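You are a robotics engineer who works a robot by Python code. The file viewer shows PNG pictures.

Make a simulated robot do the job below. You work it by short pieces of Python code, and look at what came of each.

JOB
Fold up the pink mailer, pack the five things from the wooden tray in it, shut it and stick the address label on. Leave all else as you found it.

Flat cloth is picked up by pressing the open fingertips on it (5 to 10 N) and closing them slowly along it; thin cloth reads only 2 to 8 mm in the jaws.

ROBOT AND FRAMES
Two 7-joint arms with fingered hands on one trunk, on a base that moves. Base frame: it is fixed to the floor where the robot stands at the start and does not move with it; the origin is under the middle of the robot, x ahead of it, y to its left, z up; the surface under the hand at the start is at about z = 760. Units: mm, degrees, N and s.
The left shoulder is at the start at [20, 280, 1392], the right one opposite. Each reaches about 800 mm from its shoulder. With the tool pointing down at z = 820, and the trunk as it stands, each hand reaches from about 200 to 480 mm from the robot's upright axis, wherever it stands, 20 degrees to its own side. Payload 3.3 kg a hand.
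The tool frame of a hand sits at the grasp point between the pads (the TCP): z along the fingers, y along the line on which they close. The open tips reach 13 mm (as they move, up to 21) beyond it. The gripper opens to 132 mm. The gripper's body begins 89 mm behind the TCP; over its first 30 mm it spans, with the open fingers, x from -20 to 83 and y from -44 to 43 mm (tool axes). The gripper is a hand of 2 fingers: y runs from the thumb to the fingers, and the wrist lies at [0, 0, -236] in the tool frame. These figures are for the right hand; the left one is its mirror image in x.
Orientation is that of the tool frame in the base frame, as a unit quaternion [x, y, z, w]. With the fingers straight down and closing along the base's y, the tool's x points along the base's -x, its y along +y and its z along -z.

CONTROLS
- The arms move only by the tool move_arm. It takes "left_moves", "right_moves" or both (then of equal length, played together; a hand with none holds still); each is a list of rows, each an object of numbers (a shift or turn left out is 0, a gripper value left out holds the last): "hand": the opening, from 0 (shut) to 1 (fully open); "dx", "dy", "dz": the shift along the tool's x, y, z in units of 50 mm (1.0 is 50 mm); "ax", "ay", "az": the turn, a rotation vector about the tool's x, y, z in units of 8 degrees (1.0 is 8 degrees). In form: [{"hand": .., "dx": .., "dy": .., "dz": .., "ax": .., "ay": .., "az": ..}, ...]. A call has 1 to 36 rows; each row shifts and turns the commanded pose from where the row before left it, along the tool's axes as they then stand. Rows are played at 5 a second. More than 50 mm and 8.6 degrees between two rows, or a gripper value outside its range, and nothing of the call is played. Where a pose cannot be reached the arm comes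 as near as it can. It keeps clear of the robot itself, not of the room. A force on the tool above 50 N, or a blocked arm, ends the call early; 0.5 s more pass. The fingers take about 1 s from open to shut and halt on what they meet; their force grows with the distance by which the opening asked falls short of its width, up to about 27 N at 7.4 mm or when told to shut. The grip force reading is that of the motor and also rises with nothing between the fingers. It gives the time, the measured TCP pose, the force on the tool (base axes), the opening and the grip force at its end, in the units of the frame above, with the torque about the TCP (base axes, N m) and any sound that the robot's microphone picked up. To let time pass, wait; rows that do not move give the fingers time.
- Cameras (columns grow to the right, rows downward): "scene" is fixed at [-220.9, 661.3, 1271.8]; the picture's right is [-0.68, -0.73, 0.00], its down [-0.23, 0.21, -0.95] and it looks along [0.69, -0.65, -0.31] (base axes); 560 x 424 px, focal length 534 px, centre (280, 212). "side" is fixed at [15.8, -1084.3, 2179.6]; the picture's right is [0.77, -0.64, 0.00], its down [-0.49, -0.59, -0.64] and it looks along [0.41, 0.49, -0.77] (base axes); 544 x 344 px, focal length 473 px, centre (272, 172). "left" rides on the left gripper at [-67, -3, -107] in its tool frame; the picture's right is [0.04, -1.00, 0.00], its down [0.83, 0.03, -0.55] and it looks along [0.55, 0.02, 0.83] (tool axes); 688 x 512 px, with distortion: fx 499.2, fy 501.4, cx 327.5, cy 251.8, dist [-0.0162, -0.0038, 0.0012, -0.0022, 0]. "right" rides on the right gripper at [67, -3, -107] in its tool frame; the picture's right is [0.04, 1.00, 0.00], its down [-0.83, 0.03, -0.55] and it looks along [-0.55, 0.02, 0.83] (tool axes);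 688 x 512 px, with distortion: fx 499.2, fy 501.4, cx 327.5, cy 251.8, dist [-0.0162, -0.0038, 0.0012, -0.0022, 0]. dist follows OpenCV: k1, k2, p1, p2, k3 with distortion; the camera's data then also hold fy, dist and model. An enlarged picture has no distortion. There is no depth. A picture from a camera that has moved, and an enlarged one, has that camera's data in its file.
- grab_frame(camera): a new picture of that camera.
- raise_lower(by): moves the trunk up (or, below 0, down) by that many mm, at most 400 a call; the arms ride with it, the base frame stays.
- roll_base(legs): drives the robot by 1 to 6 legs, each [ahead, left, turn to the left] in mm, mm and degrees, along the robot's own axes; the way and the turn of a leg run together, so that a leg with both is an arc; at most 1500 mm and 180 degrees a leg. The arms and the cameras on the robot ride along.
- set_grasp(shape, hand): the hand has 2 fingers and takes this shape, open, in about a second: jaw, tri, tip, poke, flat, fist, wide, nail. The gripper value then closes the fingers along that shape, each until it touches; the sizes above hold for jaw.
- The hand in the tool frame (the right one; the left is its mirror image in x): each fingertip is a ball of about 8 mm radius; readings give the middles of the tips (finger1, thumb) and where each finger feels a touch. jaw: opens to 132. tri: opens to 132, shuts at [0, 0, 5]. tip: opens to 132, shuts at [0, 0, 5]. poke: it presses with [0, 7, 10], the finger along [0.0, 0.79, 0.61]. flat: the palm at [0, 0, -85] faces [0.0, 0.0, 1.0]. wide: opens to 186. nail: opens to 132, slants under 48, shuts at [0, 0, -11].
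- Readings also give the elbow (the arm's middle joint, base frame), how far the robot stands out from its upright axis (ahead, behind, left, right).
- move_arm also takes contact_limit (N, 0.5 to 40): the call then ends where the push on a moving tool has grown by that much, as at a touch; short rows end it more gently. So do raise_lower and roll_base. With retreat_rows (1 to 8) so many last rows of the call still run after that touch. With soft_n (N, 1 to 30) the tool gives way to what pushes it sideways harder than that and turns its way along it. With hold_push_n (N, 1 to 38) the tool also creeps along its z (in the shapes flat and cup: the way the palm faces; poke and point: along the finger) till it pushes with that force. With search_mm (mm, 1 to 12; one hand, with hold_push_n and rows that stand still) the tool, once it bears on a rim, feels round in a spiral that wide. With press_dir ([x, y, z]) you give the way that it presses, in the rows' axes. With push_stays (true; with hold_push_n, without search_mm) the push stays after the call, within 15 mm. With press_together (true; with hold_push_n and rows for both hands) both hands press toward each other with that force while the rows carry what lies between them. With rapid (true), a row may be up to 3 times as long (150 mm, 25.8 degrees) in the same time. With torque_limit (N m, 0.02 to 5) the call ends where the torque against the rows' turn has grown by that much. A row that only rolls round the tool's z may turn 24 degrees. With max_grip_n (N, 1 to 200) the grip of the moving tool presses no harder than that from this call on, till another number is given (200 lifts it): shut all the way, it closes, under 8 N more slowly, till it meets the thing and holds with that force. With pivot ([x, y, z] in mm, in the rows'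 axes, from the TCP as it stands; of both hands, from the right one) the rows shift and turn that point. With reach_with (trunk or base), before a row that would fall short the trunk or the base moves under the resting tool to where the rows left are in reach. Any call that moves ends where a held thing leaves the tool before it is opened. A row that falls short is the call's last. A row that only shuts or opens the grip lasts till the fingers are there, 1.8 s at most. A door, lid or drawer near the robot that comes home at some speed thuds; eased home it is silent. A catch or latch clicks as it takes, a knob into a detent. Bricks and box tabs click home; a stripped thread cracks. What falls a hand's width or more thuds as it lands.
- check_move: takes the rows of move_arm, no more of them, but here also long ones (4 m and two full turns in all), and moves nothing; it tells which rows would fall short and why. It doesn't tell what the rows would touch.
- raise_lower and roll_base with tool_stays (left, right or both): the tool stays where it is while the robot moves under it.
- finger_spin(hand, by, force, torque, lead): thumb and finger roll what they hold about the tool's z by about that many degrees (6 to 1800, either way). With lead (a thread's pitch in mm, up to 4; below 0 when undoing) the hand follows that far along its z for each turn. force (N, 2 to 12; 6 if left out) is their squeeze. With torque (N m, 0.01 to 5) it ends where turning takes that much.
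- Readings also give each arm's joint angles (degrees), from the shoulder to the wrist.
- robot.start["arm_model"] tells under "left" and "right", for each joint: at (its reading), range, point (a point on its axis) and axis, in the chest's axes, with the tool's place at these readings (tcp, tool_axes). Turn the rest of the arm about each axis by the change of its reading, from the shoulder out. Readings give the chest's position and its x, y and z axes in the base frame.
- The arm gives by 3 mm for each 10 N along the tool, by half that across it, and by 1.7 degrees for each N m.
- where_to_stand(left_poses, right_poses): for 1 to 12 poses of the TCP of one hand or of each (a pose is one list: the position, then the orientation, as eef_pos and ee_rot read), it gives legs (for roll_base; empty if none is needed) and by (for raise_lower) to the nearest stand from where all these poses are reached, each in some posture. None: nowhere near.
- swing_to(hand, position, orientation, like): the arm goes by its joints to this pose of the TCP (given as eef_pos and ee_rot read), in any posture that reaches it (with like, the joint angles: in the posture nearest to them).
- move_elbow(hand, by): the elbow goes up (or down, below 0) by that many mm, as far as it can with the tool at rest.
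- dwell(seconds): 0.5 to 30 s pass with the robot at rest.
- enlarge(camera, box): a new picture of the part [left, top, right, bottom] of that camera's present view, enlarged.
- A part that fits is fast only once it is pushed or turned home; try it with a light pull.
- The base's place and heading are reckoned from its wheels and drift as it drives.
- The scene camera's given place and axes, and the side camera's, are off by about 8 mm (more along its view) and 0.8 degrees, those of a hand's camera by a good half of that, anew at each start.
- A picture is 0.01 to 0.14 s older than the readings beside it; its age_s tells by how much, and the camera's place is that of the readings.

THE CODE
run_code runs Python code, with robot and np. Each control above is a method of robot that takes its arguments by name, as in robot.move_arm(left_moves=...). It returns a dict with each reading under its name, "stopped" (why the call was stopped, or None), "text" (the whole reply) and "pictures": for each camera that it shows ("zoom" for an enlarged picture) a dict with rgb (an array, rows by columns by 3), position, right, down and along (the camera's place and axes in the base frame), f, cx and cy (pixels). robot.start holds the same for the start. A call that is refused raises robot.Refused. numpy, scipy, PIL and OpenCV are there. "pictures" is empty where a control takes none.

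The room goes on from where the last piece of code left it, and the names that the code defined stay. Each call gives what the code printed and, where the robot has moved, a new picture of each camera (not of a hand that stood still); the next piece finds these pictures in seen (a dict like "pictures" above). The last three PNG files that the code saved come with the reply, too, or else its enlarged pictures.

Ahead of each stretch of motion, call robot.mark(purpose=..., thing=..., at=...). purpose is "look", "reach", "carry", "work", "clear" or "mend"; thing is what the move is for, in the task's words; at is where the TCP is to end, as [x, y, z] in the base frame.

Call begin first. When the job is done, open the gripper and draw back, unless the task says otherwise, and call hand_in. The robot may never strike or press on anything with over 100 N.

Request:
begin()

```text
The code runs in /workdir/runs/start0.
time: 0.0
left_eef_pos: [319.9, 472.2, 1130.1]
left_ee_rot: [0.0, 1.0, -0.001, 0.0]
left_contact_force: [-0.1, -0.4, 0.5]
left_moment: [0.01, -0.03, 0.0]
left_width: 131.8
left_grasp_force: 0.1
left_shape: jaw
left_fingertips: [[0.1, 73.6, 4.7], [0.1, -74.6, 4.7]]
left_joint angles: [-32.3, 123.1, 16.5, 111.0, -61.1, 18.5, -140.0]
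left_elbow: [132.3, 519.9, 1517.7]
right_eef_pos: [382.1, -309.5, 962.5]
right_ee_rot: [0.001, 1.0, -0.001, -0.001]
right_contact_force: [0.5, 0.4, -0.2]
right_moment: [-0.01, 0.03, 0.0]
right_width: 131.6
right_grasp_force: 0.1
right_shape: jaw
right_fingertips: [[0.0, 73.9, 4.6], [0.0, -74.9, 4.4]]
right_joint angles: [15.2, 0.0, 6.9, 98.8, -4.4, -113.8, -92.6]
right_elbow: [121.3, -284.6, 1121.8]
trunk travel left (down, up): [-673.0, 88.0]
robot x, y, heading: [-1.6, -0.3, -0.1]
stands out: [421.0, 280.0, 597.0, 394.0]
chest position: [3.9, 1.2, 1390.6]
chest axes: [[1.0, 0.0, -0.0041], [0.0, 1.0, -0.0012], [0.0041, 0.0012, 1.0]]
at 0 s; pictures: scene, right, left, side
```

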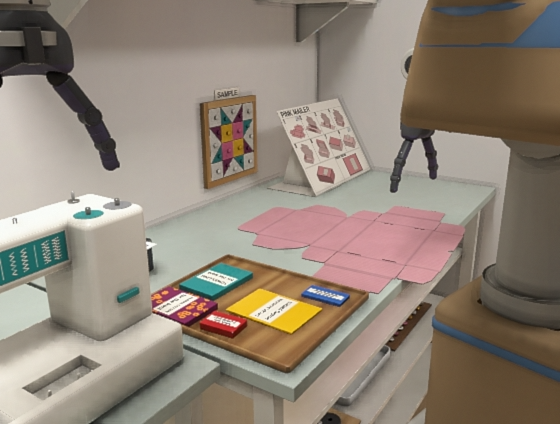

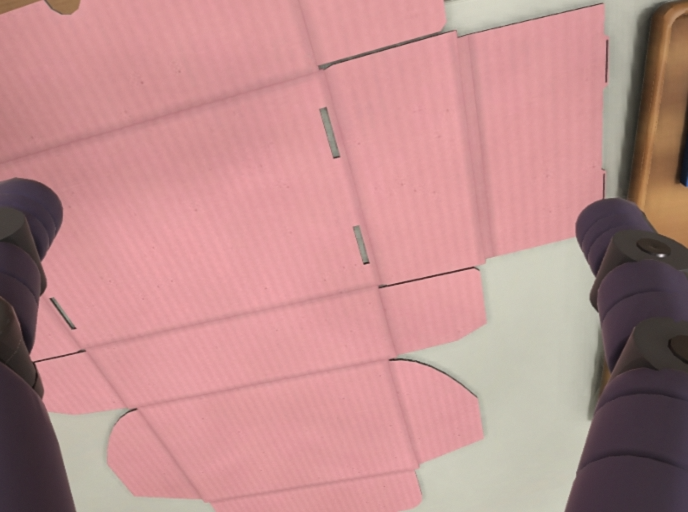

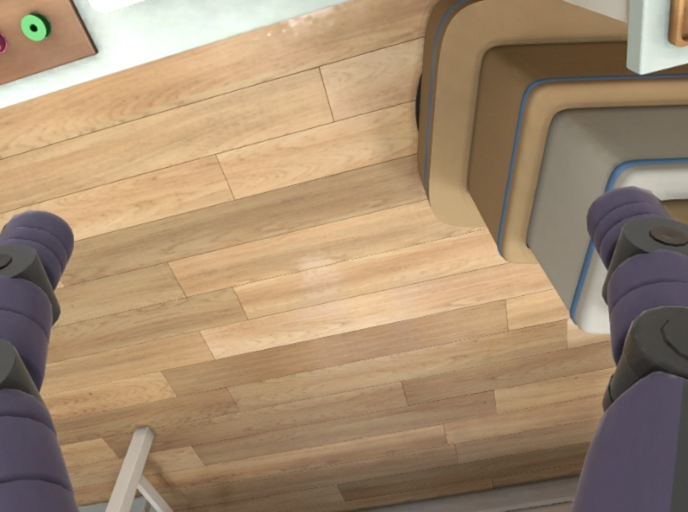

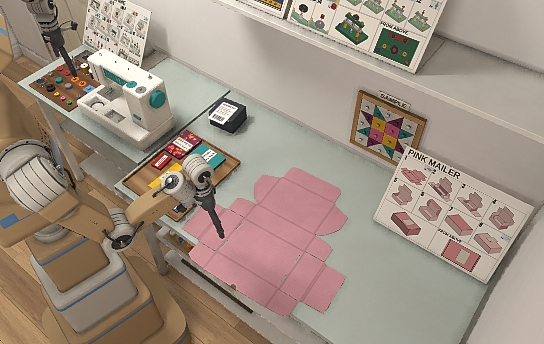

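```python
from PIL import Image
import cv2
print(robot.start.keys())
def save(p,name,scale=1):
    im=Image.fromarray(p['rgb'])
    if scale!=1: im=im.resize((int(im.width*scale),int(im.height*scale)),Image.LANCZOS)
    im.save(name)
r=robot.enlarge(camera='side',box=[365,135,544,295]); print(r['text']); save(r['pictures']['zoom'],'card.png')
r=robot.enlarge(camera='scene',box=[270,90,380,200]); save(r['pictures']['zoom'],'card2.png')
r=robot.enlarge(camera='side',box=[110,80,280,230]); save(r['pictures']['zoom'],'tray.png')
print({k:(v if k!='rgb' else v.shape) for k,v in r['pictures']['zoom'].items()})
print(robot.start['arm_model'])
```

```text
dict_keys(['stopped', 'text', 'time', 'left_eef_pos', 'left_ee_rot', 'left_contact_force', 'left_moment', 'left_width', 'left_grasp_force', 'left_shape', 'left_fingertips', 'left_joint angles', 'left_elbow', 'right_eef_pos', 'right_ee_rot', 'right_contact_force', 'right_moment', 'right_width', 'right_grasp_force', 'right_shape', 'right_fingertips', 'right_joint angles', 'right_elbow', 'trunk travel left (down, up)', 'robot x, y, heading', 'stands out', 'chest position', 'chest axes', 'pictures', 'arm_model'])
2.15 times; it has an f, cx and cy of its own
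{'position': array([   15.8, -1084.3,  2179.6]), 'right': array([ 0.7694, -0.6388,  0.    ]), 'down': array([-0.4915, -0.5919, -0.6388]), 'along': array([ 0.4081,  0.4915, -0.7694]), 'f': 1083.8, 'cx': 448.6, 'cy': 211.0, 'age_s': 0.122, 'rgb': (344, 544, 3)}
{'left': {'at': [-32.29, 123.08, 16.46, 111.04, -61.09, 18.47, -139.97], 'range': [[-66.0, 170.0], [-23.0, 147.0], [-147.0, 147.0], [2.0, 144.0], [-84.0, 84.0], [-115.0, 115.0], [-172.0, 172.0]], 'point': [[16.0, 212.6, 1.2], [16.0, 278.6, 1.3], [41.4, 351.8, 41.7], [127.1, 518.1, 127.4], [297.1, 450.6, 46.5], [311.9, 467.9, -20.5], [312.2, 468.0, -75.5]], 'axis': [[0.0, -1.0, -0.0012], [0.8469, 0.0006, -0.5317], [-0.2902, -0.8374, -0.4632], [-0.1873, 0.5243, -0.8307], [-0.6077, -0.7262, -0.3214], [-0.7661, 0.6427, -0.0036], [-0.0059, -0.0014, 1.0]], 'slides': [False, False, False, False, False, False, False], 'tcp': [313.3, 468.2, -256.9], 'tool_axes': [[-1.0, -0.0006, -0.0059], [-0.0006, 1.0, 0.0014], [0.0059, 0.0014, -1.0]]}, 'right': {'at': [15.21, 0.01, 6.89, 98.79, -4.38, -113.79, -92.65], 'range': [[-66.0, 170.0], [-23.0, 147.0], [-147.0, 147.0], [2.0, 144.0], [-84.0, 84.0], [-115.0, 115.0], [-172.0, 172.0]], 'point': [[16.0, -215.8, 0.7], [16.0, -281.8, 0.6], [39.2, -281.7, -83.6], [120.3, -285.0, -272.7], [311.2, -309.0, -217.9], [375.7, -312.1, -188.9], [376.0, -312.0, -243.9]], 'axis': [[0.0, -1.0, -0.0012], [-0.9642, 0.0003, -0.2651], [0.2651, 0.0009, -0.9642], [-0.1157, -0.9927, -0.0328], [0.4084, -0.0175, -0.9127], [-0.0462, -0.9989, -0.0016], [0.0059, 0.0013, -1.0]], 'slides': [False, False, False, False, False, False, False], 'tcp': [377.1, -311.7, -425.3], 'tool_axes': [[-1.0, 0.0, -0.0059], [0.0, 1.0, 0.0013], [0.0059, 0.0013, -1.0]]}}
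at 0 s; pictures: card.png, card2.png, tray.png
```

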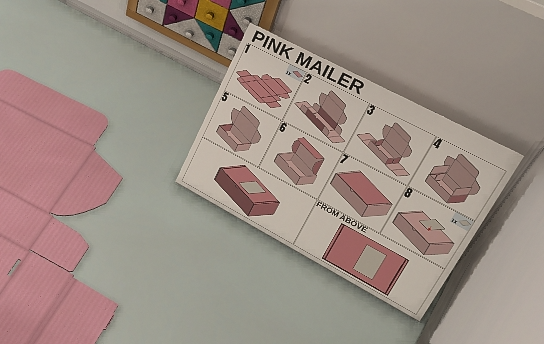

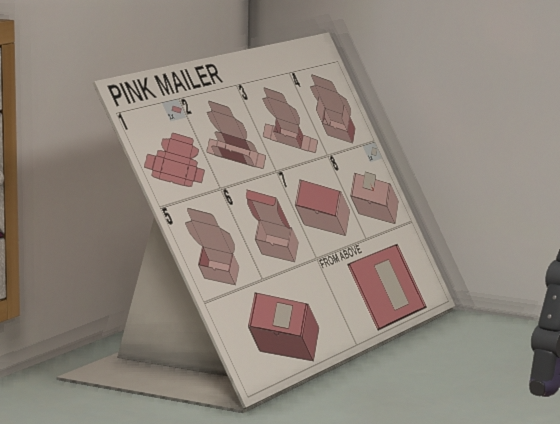

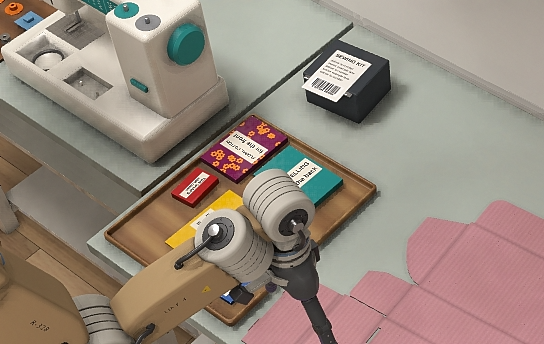

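```python
r=robot.enlarge(camera='side',box=[390,152,480,209]); save(r['pictures']['zoom'],'card.png',2)
r=robot.enlarge(camera='side',box=[438,178,528,235]); save(r['pictures']['zoom'],'card2.png',2)
r=robot.enlarge(camera='side',box=[385,185,475,242]); save(r['pictures']['zoom'],'card3.png',2)
```

```text
at 0 s; pictures: card.png, card2.png, card3.png
```

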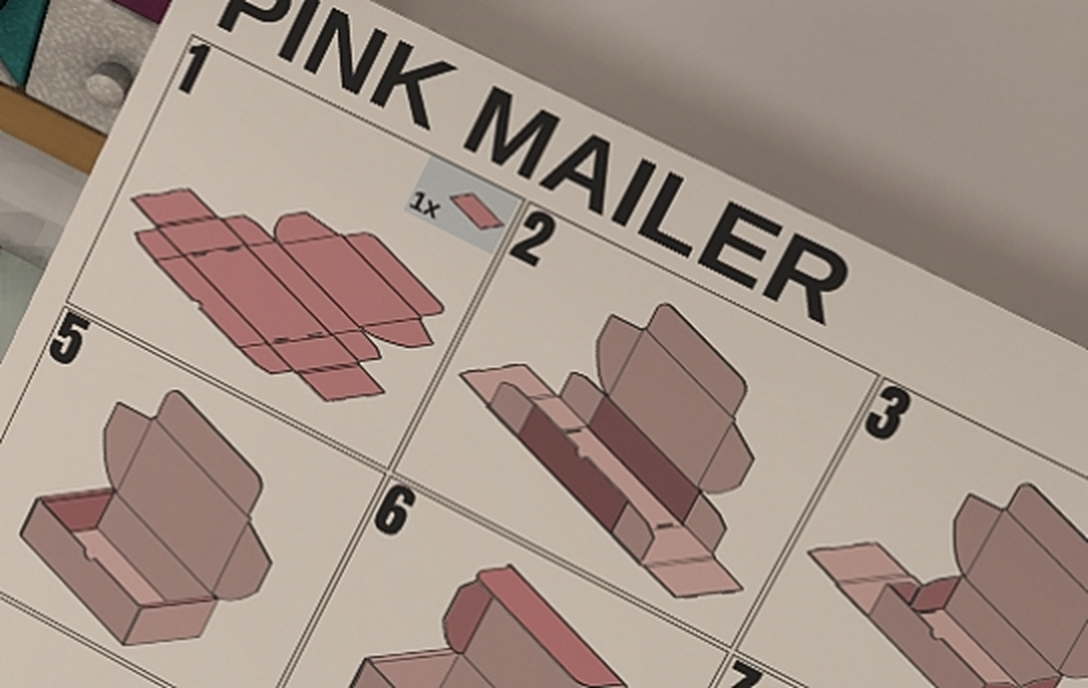

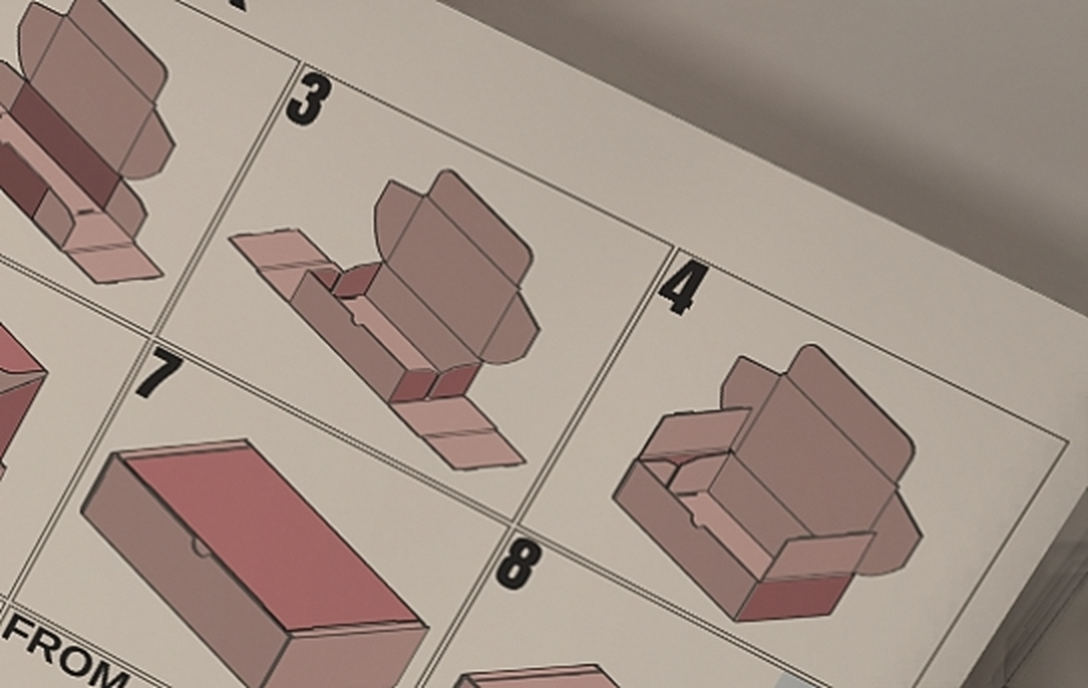

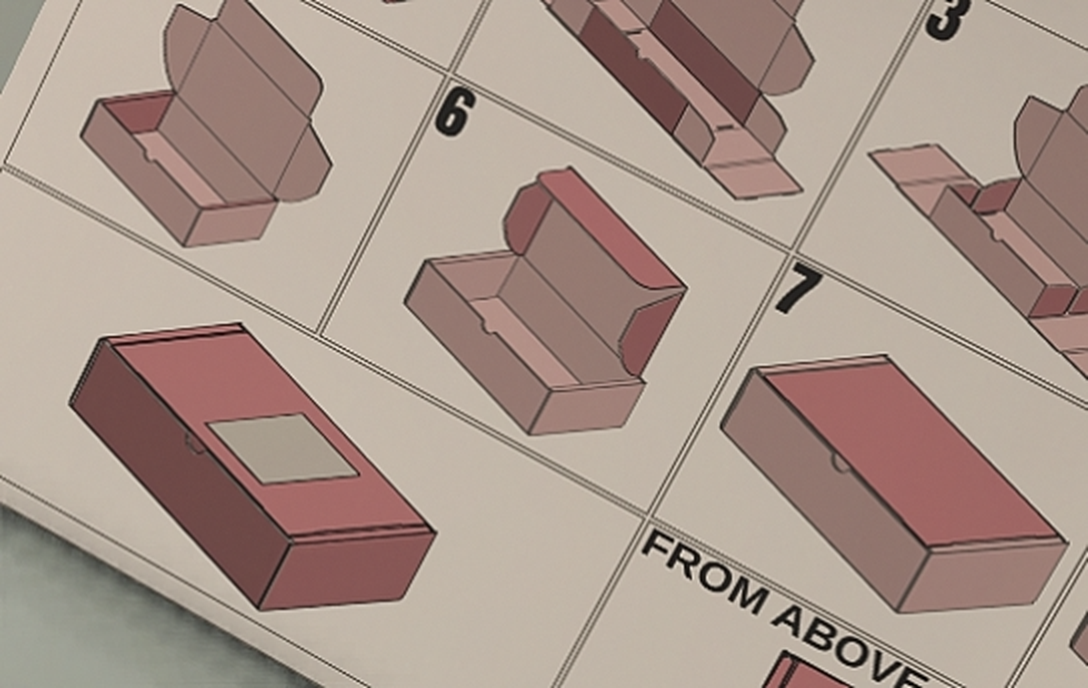

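```python
r=robot.enlarge(camera='side',box=[425,215,515,280]); save(r['pictures']['zoom'],'card.png',2)
r=robot.enlarge(camera='side',box=[185,85,275,142]); save(r['pictures']['zoom'],'card2.png',2)
r=robot.enlarge(camera='scene',box=[270,98,365,170]); save(r['pictures']['zoom'],'card3.png',2)
```

```text
at 0 s; pictures: card.png, card2.png, card3.png
```

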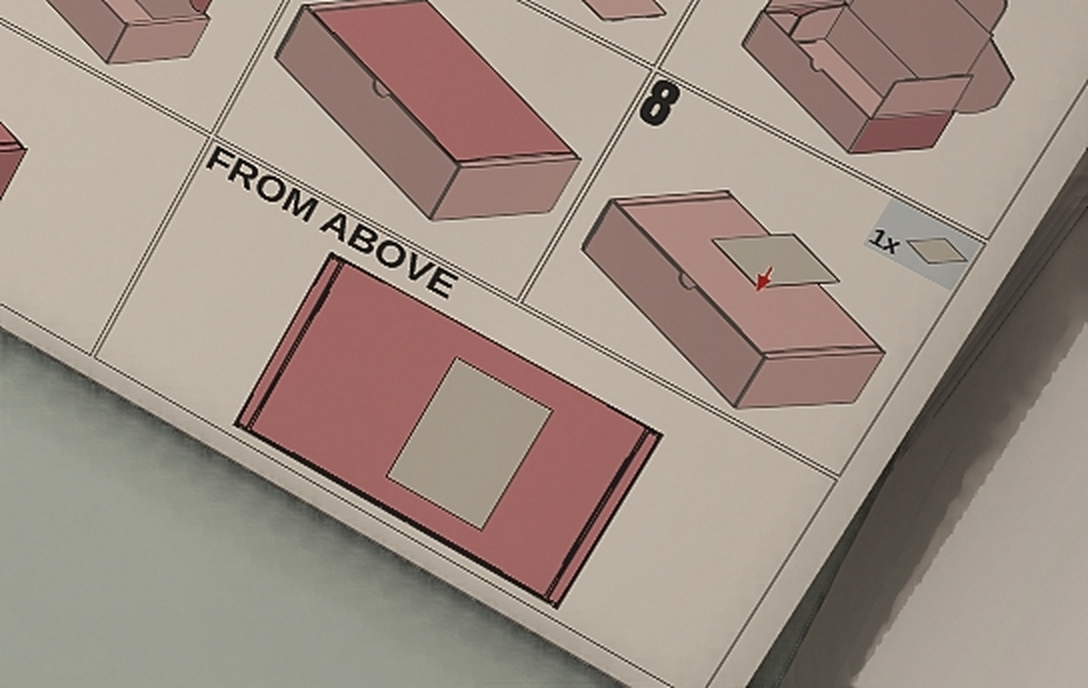

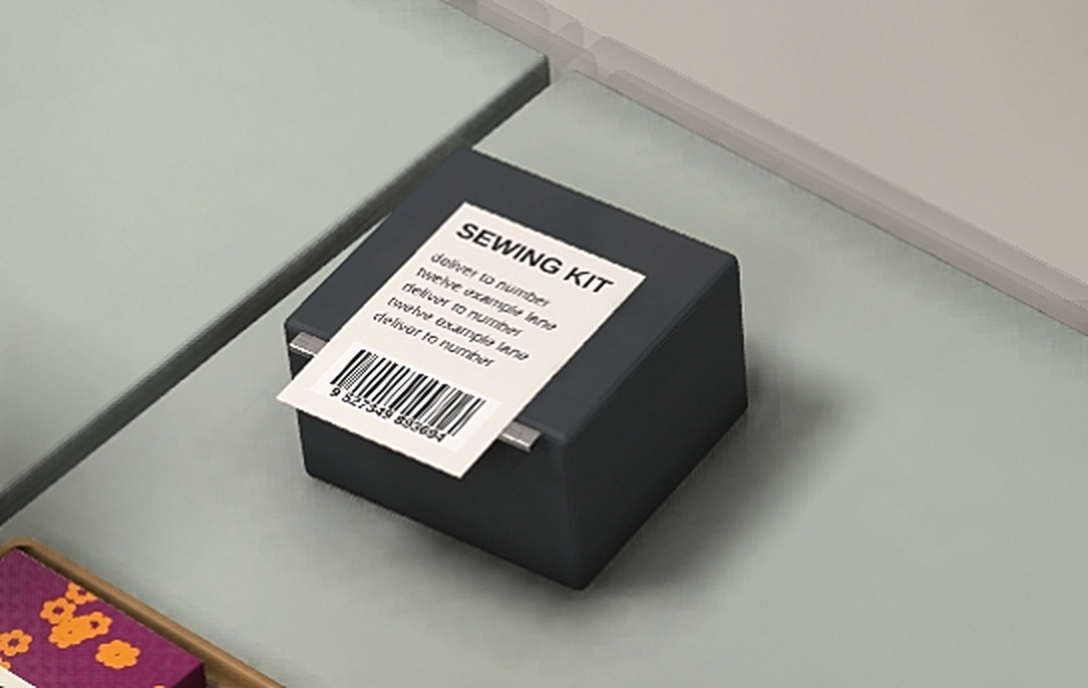

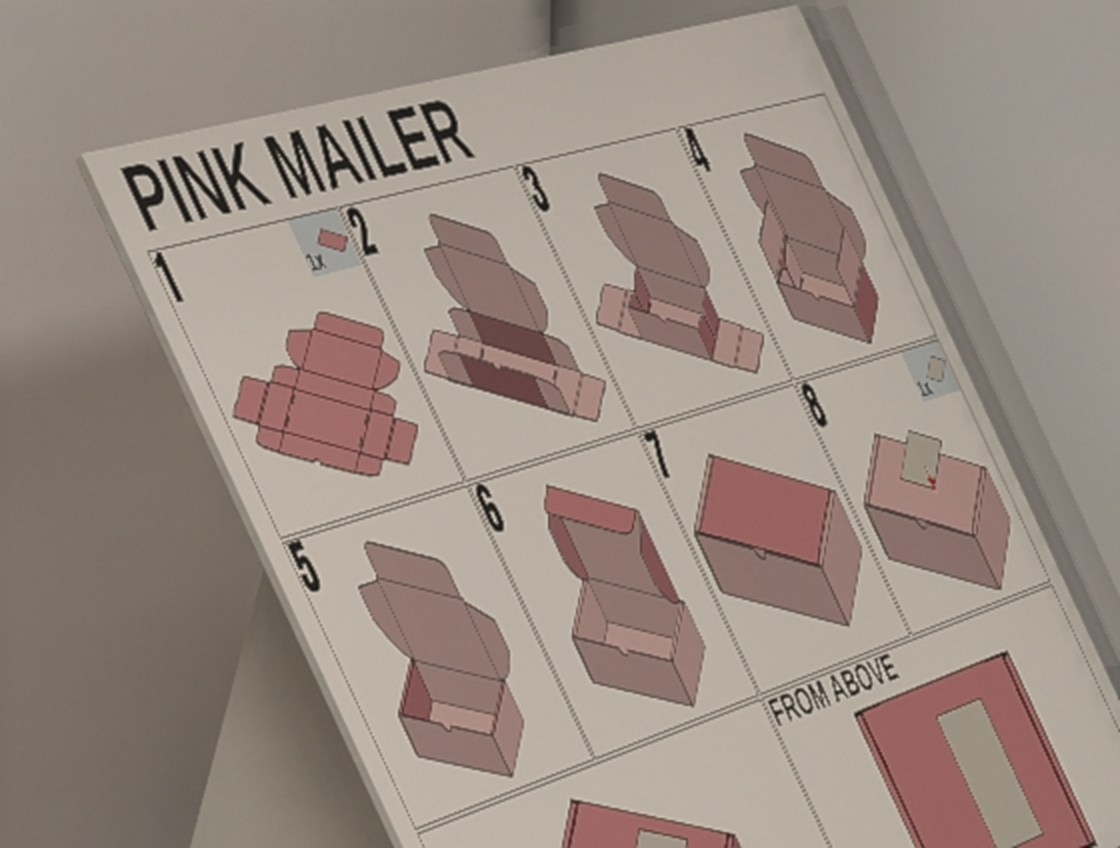

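```python
from scipy.spatial.transform import Rotation as Rot
from PIL import ImageDraw
S=robot.start
for k,p in S['pictures'].items(): print(k,{a:(b if a!='rgb' else b.shape) for a,b in p.items()})
def proj(p,P):
    P=np.asarray(P,float); d=P-p['position']
    x=d@p['right']; y=d@p['down']; z=d@p['along']
    x=x/z; y=y/z
    if 'dist' in p and p['dist'] is not None:
        k1,k2,p1,p2,k3=p['dist']; r2=x*x+y*y
        f=1+k1*r2+k2*r2*r2+k3*r2**3
        x,y=x*f+2*p1*x*y+p2*(r2+2*x*x), y*f+p1*(r2+2*y*y)+2*p2*x*y
    u=p['f']*x+p['cx']; v=p.get('fy',p['f'])*y+p['cy']
    return np.stack([np.where(z>1,u,-1e4),np.where(z>1,v,-1e4)],-1)
def ray(p,uv):
    x=(uv[0]-p['cx'])/p['f']; y=(uv[1]-p['cy'])/p.get('fy',p['f'])
    if 'dist' in p and p['dist'] is not None:
        K=np.array([[p['f'],0,p['cx']],[0,p.get('fy',p['f']),p['cy']],[0,0,1.]])
        x,y=cv2.undistortPoints(np.array([[uv]],float),K,np.array(p['dist'],float))[0,0]
    d=x*p['right']+y*p['down']+p['along']; return d/np.linalg.norm(d)
def onz(p,uv,z):
    d=ray(p,uv); return p['position']+d*(z-p['position'][2])/d[2]
def tri(obs):
    A=np.zeros((3,3));b=np.zeros(3)
    for p,uv in obs:
        d=ray(p,uv);M=np.eye(3)-np.outer(d,d);A+=M;b+=M@p['position']
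    X=np.linalg.solve(A,b)
    return X,[float(np.linalg.norm(np.cross(X-p['position'],ray(p,uv)))) for p,uv in obs]
def topview(ps,z,xr,yr,s=2.0,name='top.png',grid=50):
    # picture: up=+x, left=+y
    if isinstance(ps,dict): ps=[ps]
    xs=np.arange(xr[1],xr[0],-1/s); ys=np.arange(yr[1],yr[0],-1/s)
    X,Y=np.meshgrid(xs,ys,indexing='ij'); P=np.stack([X,Y,np.full_like(X,z)],-1)
    out=np.zeros(X.shape+(3,),np.uint8)
    for p in ps:
        uv=proj(p,P).astype(np.float32)
        im=cv2.remap(p['rgb'],uv[...,0],uv[...,1],cv2.INTER_CUBIC)
        h,w=p['rgb'].shape[:2]
        m=(uv[...,0]>1)&(uv[...,0]<w-2)&(uv[...,1]>1)&(uv[...,1]<h-2)
        out[m]=im[m]
    im=Image.fromarray(out); d=ImageDraw.Draw(im,'RGBA')
    if grid:
        for x in range(int(np.ceil(xr[0]/grid)*grid),int(xr[1])+1,grid):
            v=(xr[1]-x)*s; d.line([(0,v),(im.width,v)],fill=(0,0,255,50)); d.text((2,v),str(x),fill=(0,0,200))
        for y in range(int(np.ceil(yr[0]/grid)*grid),int(yr[1])+1,grid):
            u=(yr[1]-y)*s; d.line([(u,0),(u,im.height)],fill=(0,0,255,50)); d.text((u,2),str(y),fill=(0,0,200))
    im.save(name); return im
def tiles(cam,box,nx,ny):
    out=[]
    w=(box[2]-box[0])/nx; h=(box[3]-box[1])/ny
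    for i in range(nx):
        for j in range(ny):
            b=[box[0]+i*w-3,box[1]+j*h-3,box[0]+(i+1)*w+3,box[1]+(j+1)*h+3]
            b=[max(0,int(v)) for v in b]
            out.append(robot.enlarge(camera=cam,box=b)['pictures']['zoom'])
    return out
side0=tiles('side',[100,80,400,340],3,3)
scene0=tiles('scene',[130,170,500,400],3,3)
topview([S['pictures']['side']]+side0,760,(200,900),(-750,300),1.3,'t1.png')
topview([S['pictures']['scene']]+scene0,760,(200,900),(-750,300),1.3,'t2.png')
topview(S['pictures']['right'],760,(250,800),(-650,-50),2,'t3.png')
```

```text
scene {'position': array([-220.9,  661.3, 1271.8]), 'right': array([-0.6826, -0.7308,  0.    ]), 'down': array([-0.227 ,  0.212 , -0.9505]), 'along': array([ 0.6947, -0.6488, -0.3106]), 'f': 533.5, 'cx': 280.0, 'cy': 212.0, 'age_s': 0.102, 'rgb': (424, 560, 3)}
right {'position': array([ 317.8, -312.2, 1069. ]), 'right': array([-4.040e-02,  9.992e-01, -1.000e-04]), 'down': array([0.8325, 0.0337, 0.5531]), 'along': array([ 0.5526,  0.0223, -0.8331]), 'f': 499.2, 'cx': 327.5, 'cy': 251.8, 'fy': 501.4, 'dist': array([-0.0162, -0.0038,  0.0012, -0.0022,  0.    ]), 'model': 'radial', 'age_s': 0.114, 'rgb': (512, 688, 3)}
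left {'position': array([ 386.9,  470.2, 1237.7]), 'right': array([-4.000e-02, -9.992e-01,  5.000e-04]), 'down': array([-0.832 ,  0.0336,  0.5538]), 'along': array([-0.5533,  0.0217, -0.8327]), 'f': 499.2, 'cx': 327.5, 'cy': 251.8, 'fy': 501.4, 'dist': array([-0.0162, -0.0038,  0.0012, -0.0022,  0.    ]), 'model': 'radial', 'age_s': 0.102, 'rgb': (512, 688, 3)}
side {'position': array([   15.8, -1084.3,  2179.6]), 'right': array([ 0.7694, -0.6388,  0.    ]), 'down': array([-0.4915, -0.5919, -0.6388]), 'along': array([ 0.4081,  0.4915, -0.7694]), 'f': 472.6, 'cx': 272.0, 'cy': 172.0, 'age_s': 0.122, 'rgb': (344, 544, 3)}
at 0 s; pictures: t1.png, t2.png, t3.png
```

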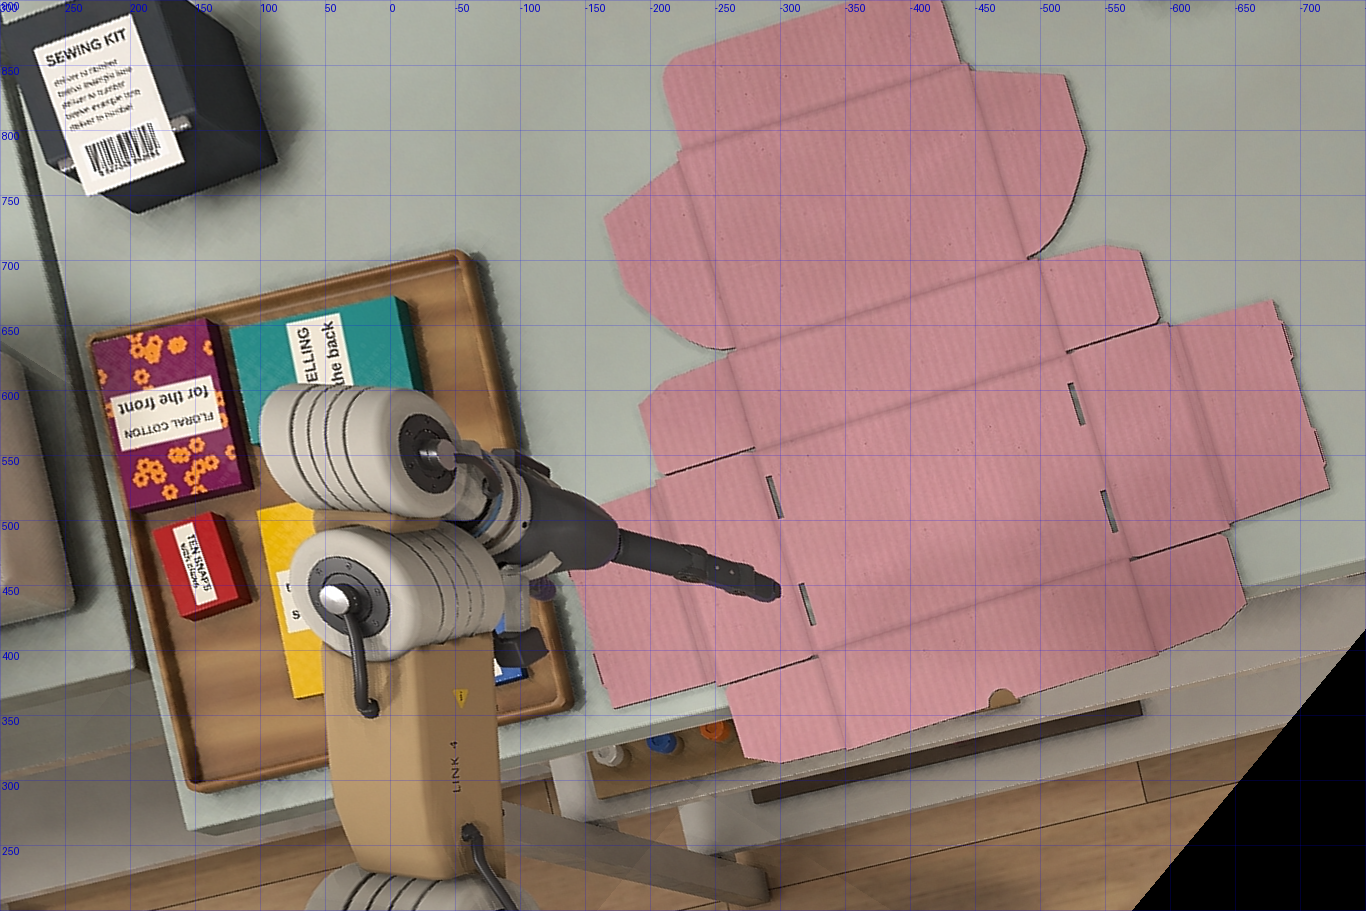

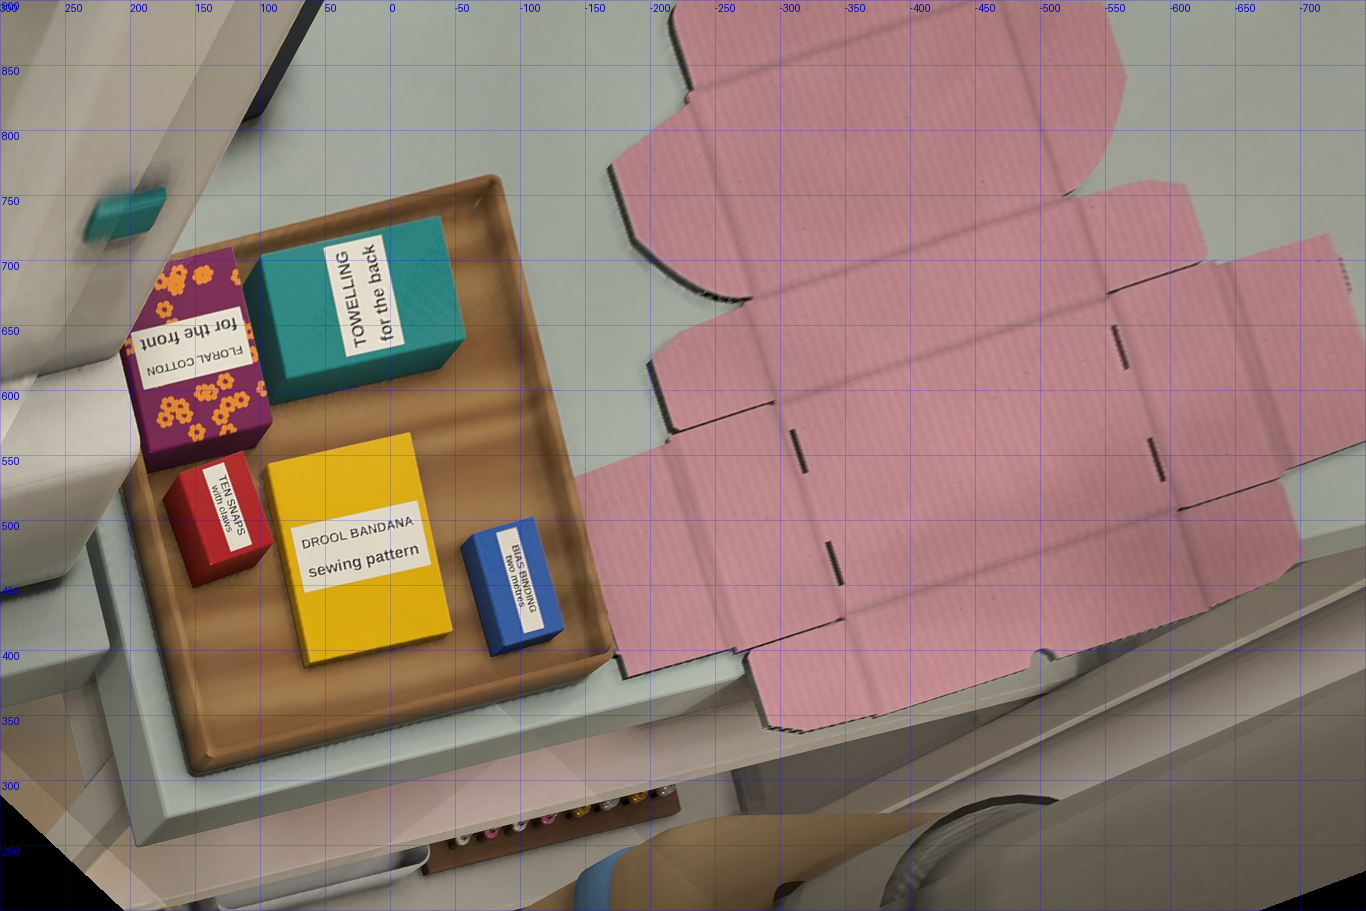

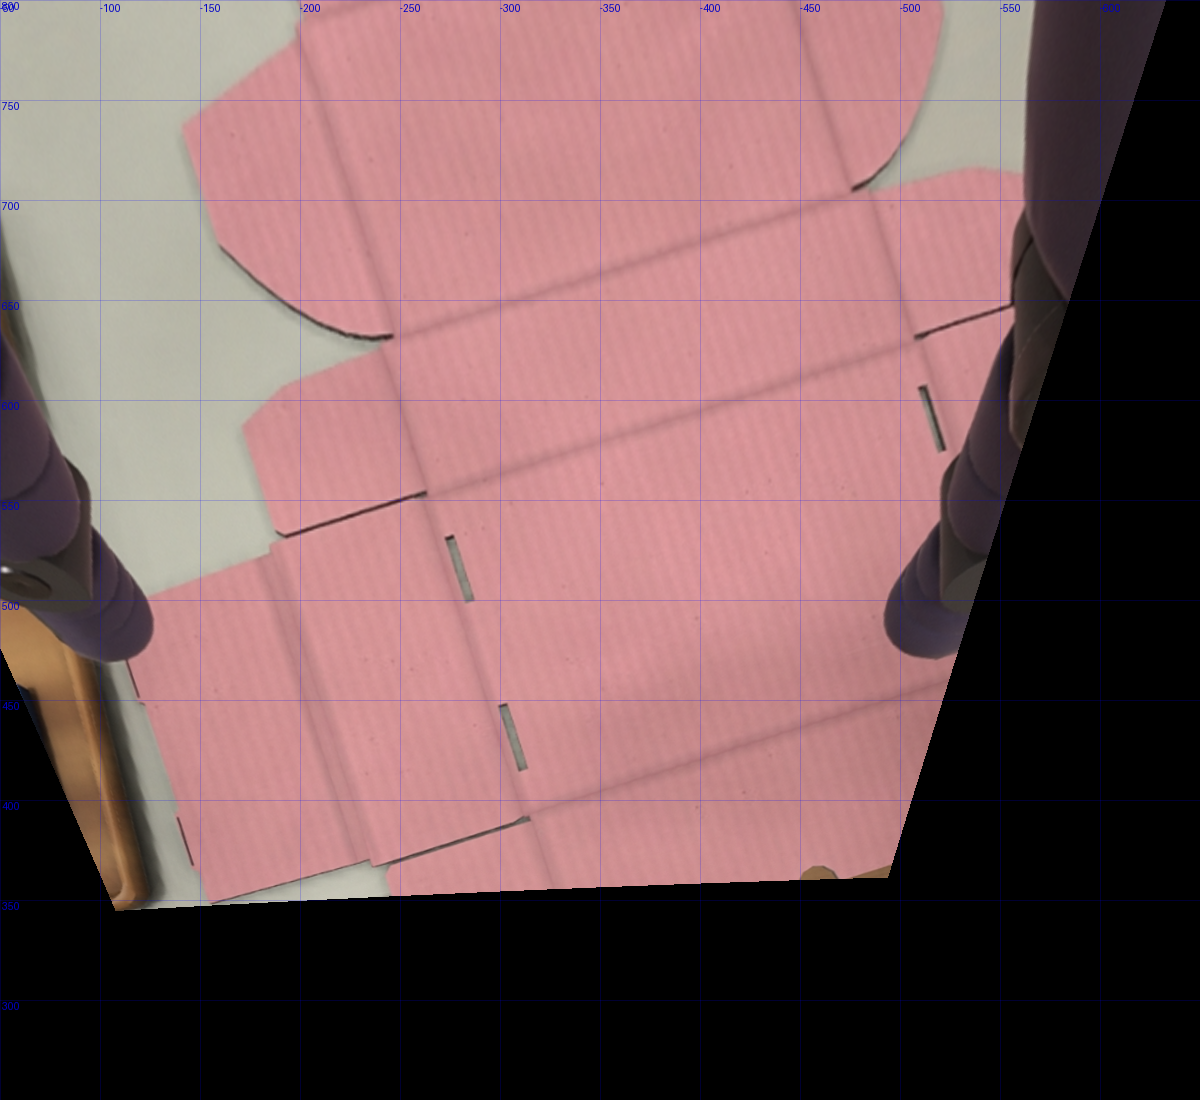

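```python
right0=tiles('right',[0,0,685,509],4,4)
r=robot.enlarge(camera='right',box=[540,0,688,110]); save(r['pictures']['zoom'],'a.png',1.4)
r=robot.enlarge(camera='right',box=[530,160,688,300]); save(r['pictures']['zoom'],'b.png',1.4)
r=robot.enlarge(camera='right',box=[280,20,500,180]); save(r['pictures']['zoom'],'c.png',1.4)
```

```text
at 0 s; pictures: a.png, b.png, c.png
```

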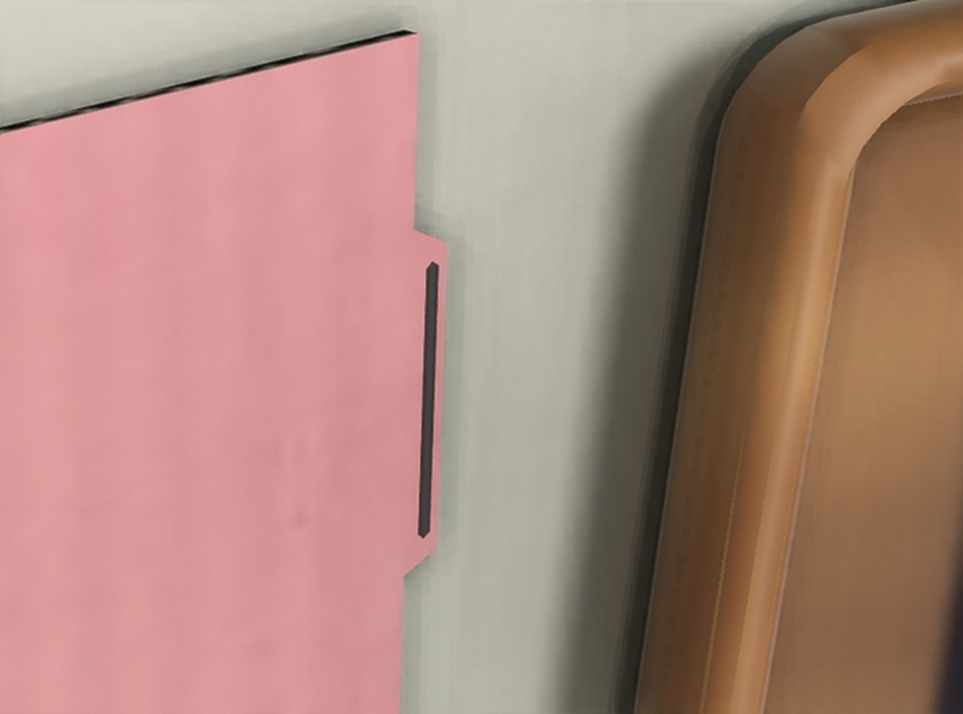

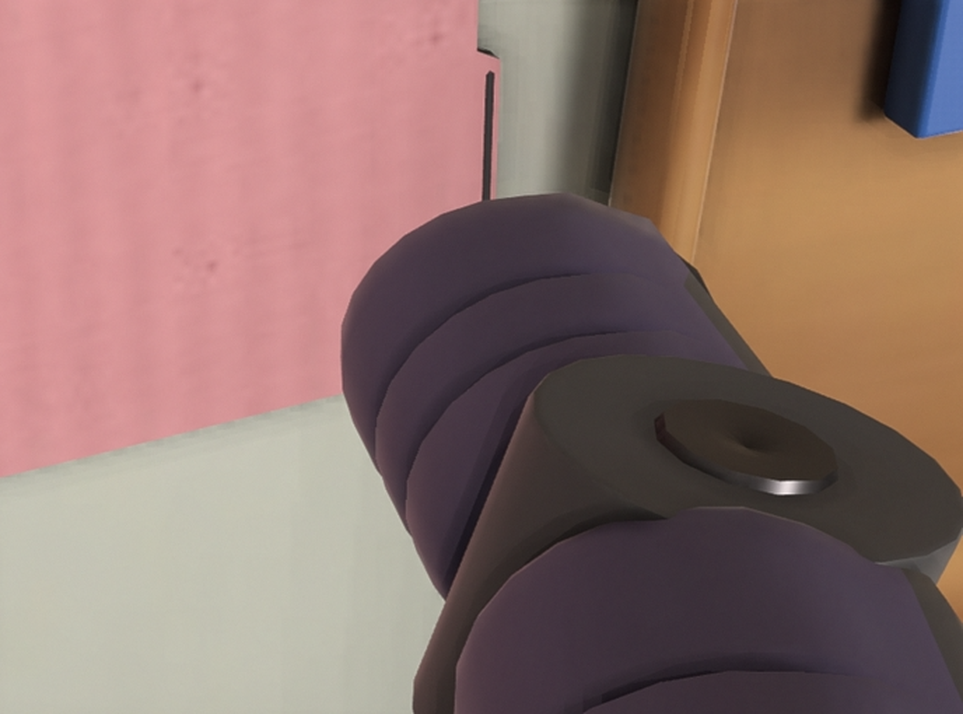

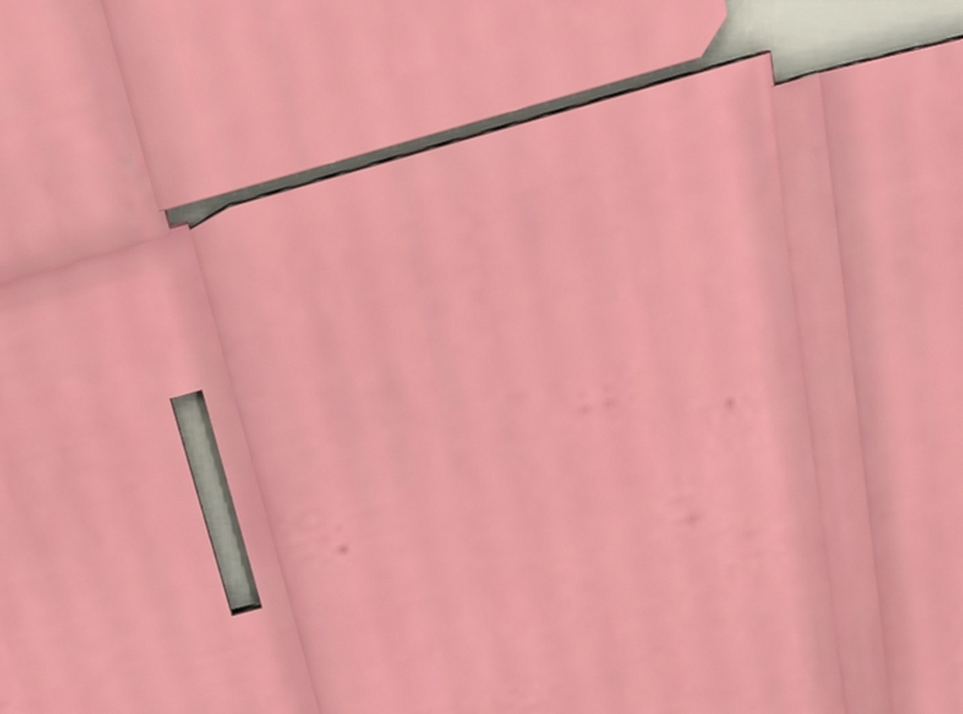

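```python
r=robot.enlarge(camera='scene',box=[228,185,352,275]); save(r['pictures']['zoom'],'a.png',2)
r=robot.enlarge(camera='scene',box=[345,190,475,300]); save(r['pictures']['zoom'],'b.png',2)
r=robot.enlarge(camera='scene',box=[370,110,460,200]); save(r['pictures']['zoom'],'c.png',2)
```

```text
at 0 s; pictures: a.png, b.png, c.png
```

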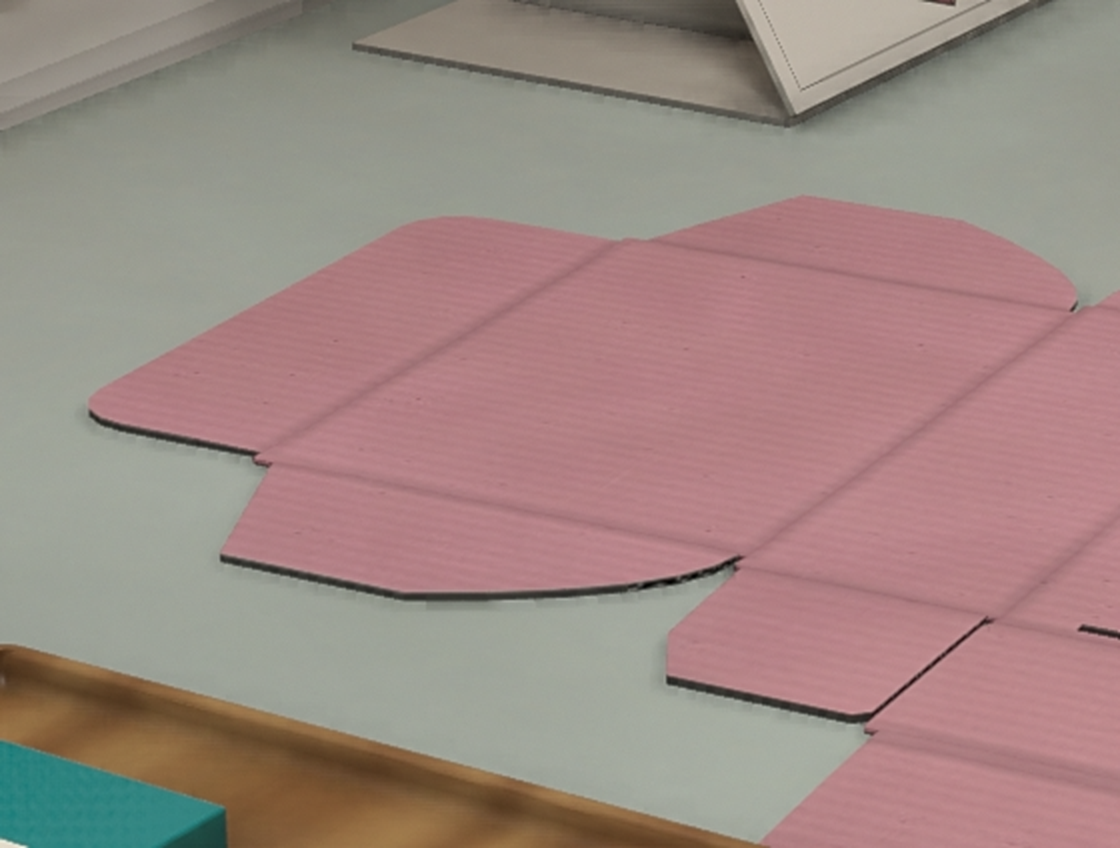

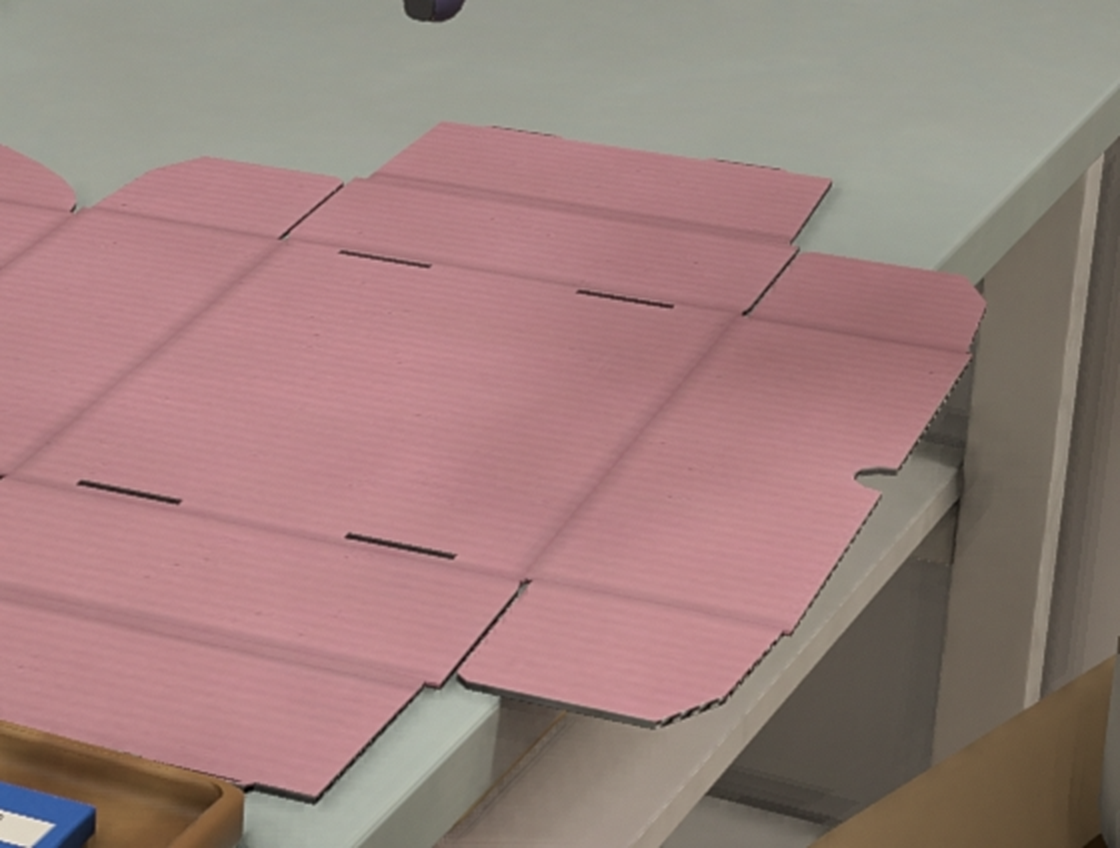

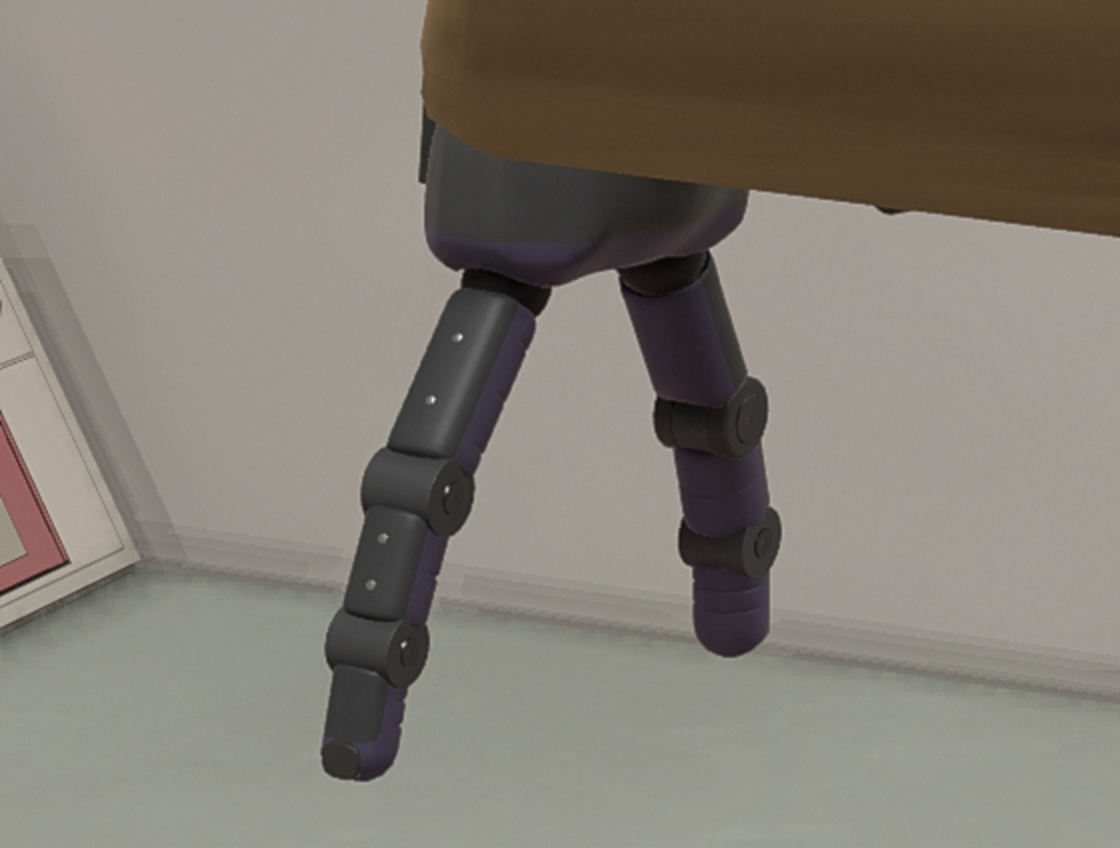

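```python
def frameview(ps,O,ex,ey,ur,vr,s=2.0,name='top.png',grid=20,lab=True):
    # picture right = ex (u), picture up = ey (v)
    if isinstance(ps,dict): ps=[ps]
    us=np.arange(ur[0],ur[1],1/s); vs=np.arange(vr[1],vr[0],-1/s)
    V,U=np.meshgrid(vs,us,indexing='ij'); P=np.asarray(O)+U[...,None]*np.asarray(ex)+V[...,None]*np.asarray(ey)
    out=np.zeros(U.shape+(3,),np.uint8)
    for p in ps:
        uv=proj(p,P).astype(np.float32)
        im=cv2.remap(p['rgb'],uv[...,0]-0.5,uv[...,1]-0.5,cv2.INTER_CUBIC)
        h,w=p['rgb'].shape[:2]
        m=(uv[...,0]>2)&(uv[...,0]<w-2)&(uv[...,1]>2)&(uv[...,1]<h-2)
        out[m]=im[m]
    im=Image.fromarray(out); d=ImageDraw.Draw(im,'RGBA')
    if grid:
        for x in range(int(np.ceil(vr[0]/grid)*grid),int(vr[1])+1,grid):
            v=(vr[1]-x)*s; d.line([(0,v),(im.width,v)],fill=(0,0,255,40)); d.text((2,v),str(x),fill=(0,0,200))
        for y in range(int(np.ceil(ur[0]/grid)*grid),int(ur[1])+1,grid):
            u=(y-ur[0])*s; d.line([(u,0),(u,im.height)],fill=(0,0,255,40)); d.text((u,2),str(y),fill=(0,0,200))
    if name: im.save(name)
    return im
def axes(th):
    t=np.radians(th); return np.array([np.sin(t),-np.cos(t),0]),np.array([np.cos(t),np.sin(t),0])
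ex,ey=axes(17.0)
O=np.array([511,-411,762.])
frameview([S['pictures']['right']]+right0,O,ex,ey,(-310,150),(-170,420),2.4,'a.png')
ex2,ey2=axes(16.5)
frameview([S['pictures']['side']]+side0,[511,-423,762],ex2,ey2,(-310,310),(-180,420),2.2,'b.png')
```

```text
at 0 s; pictures: a.png, b.png
```

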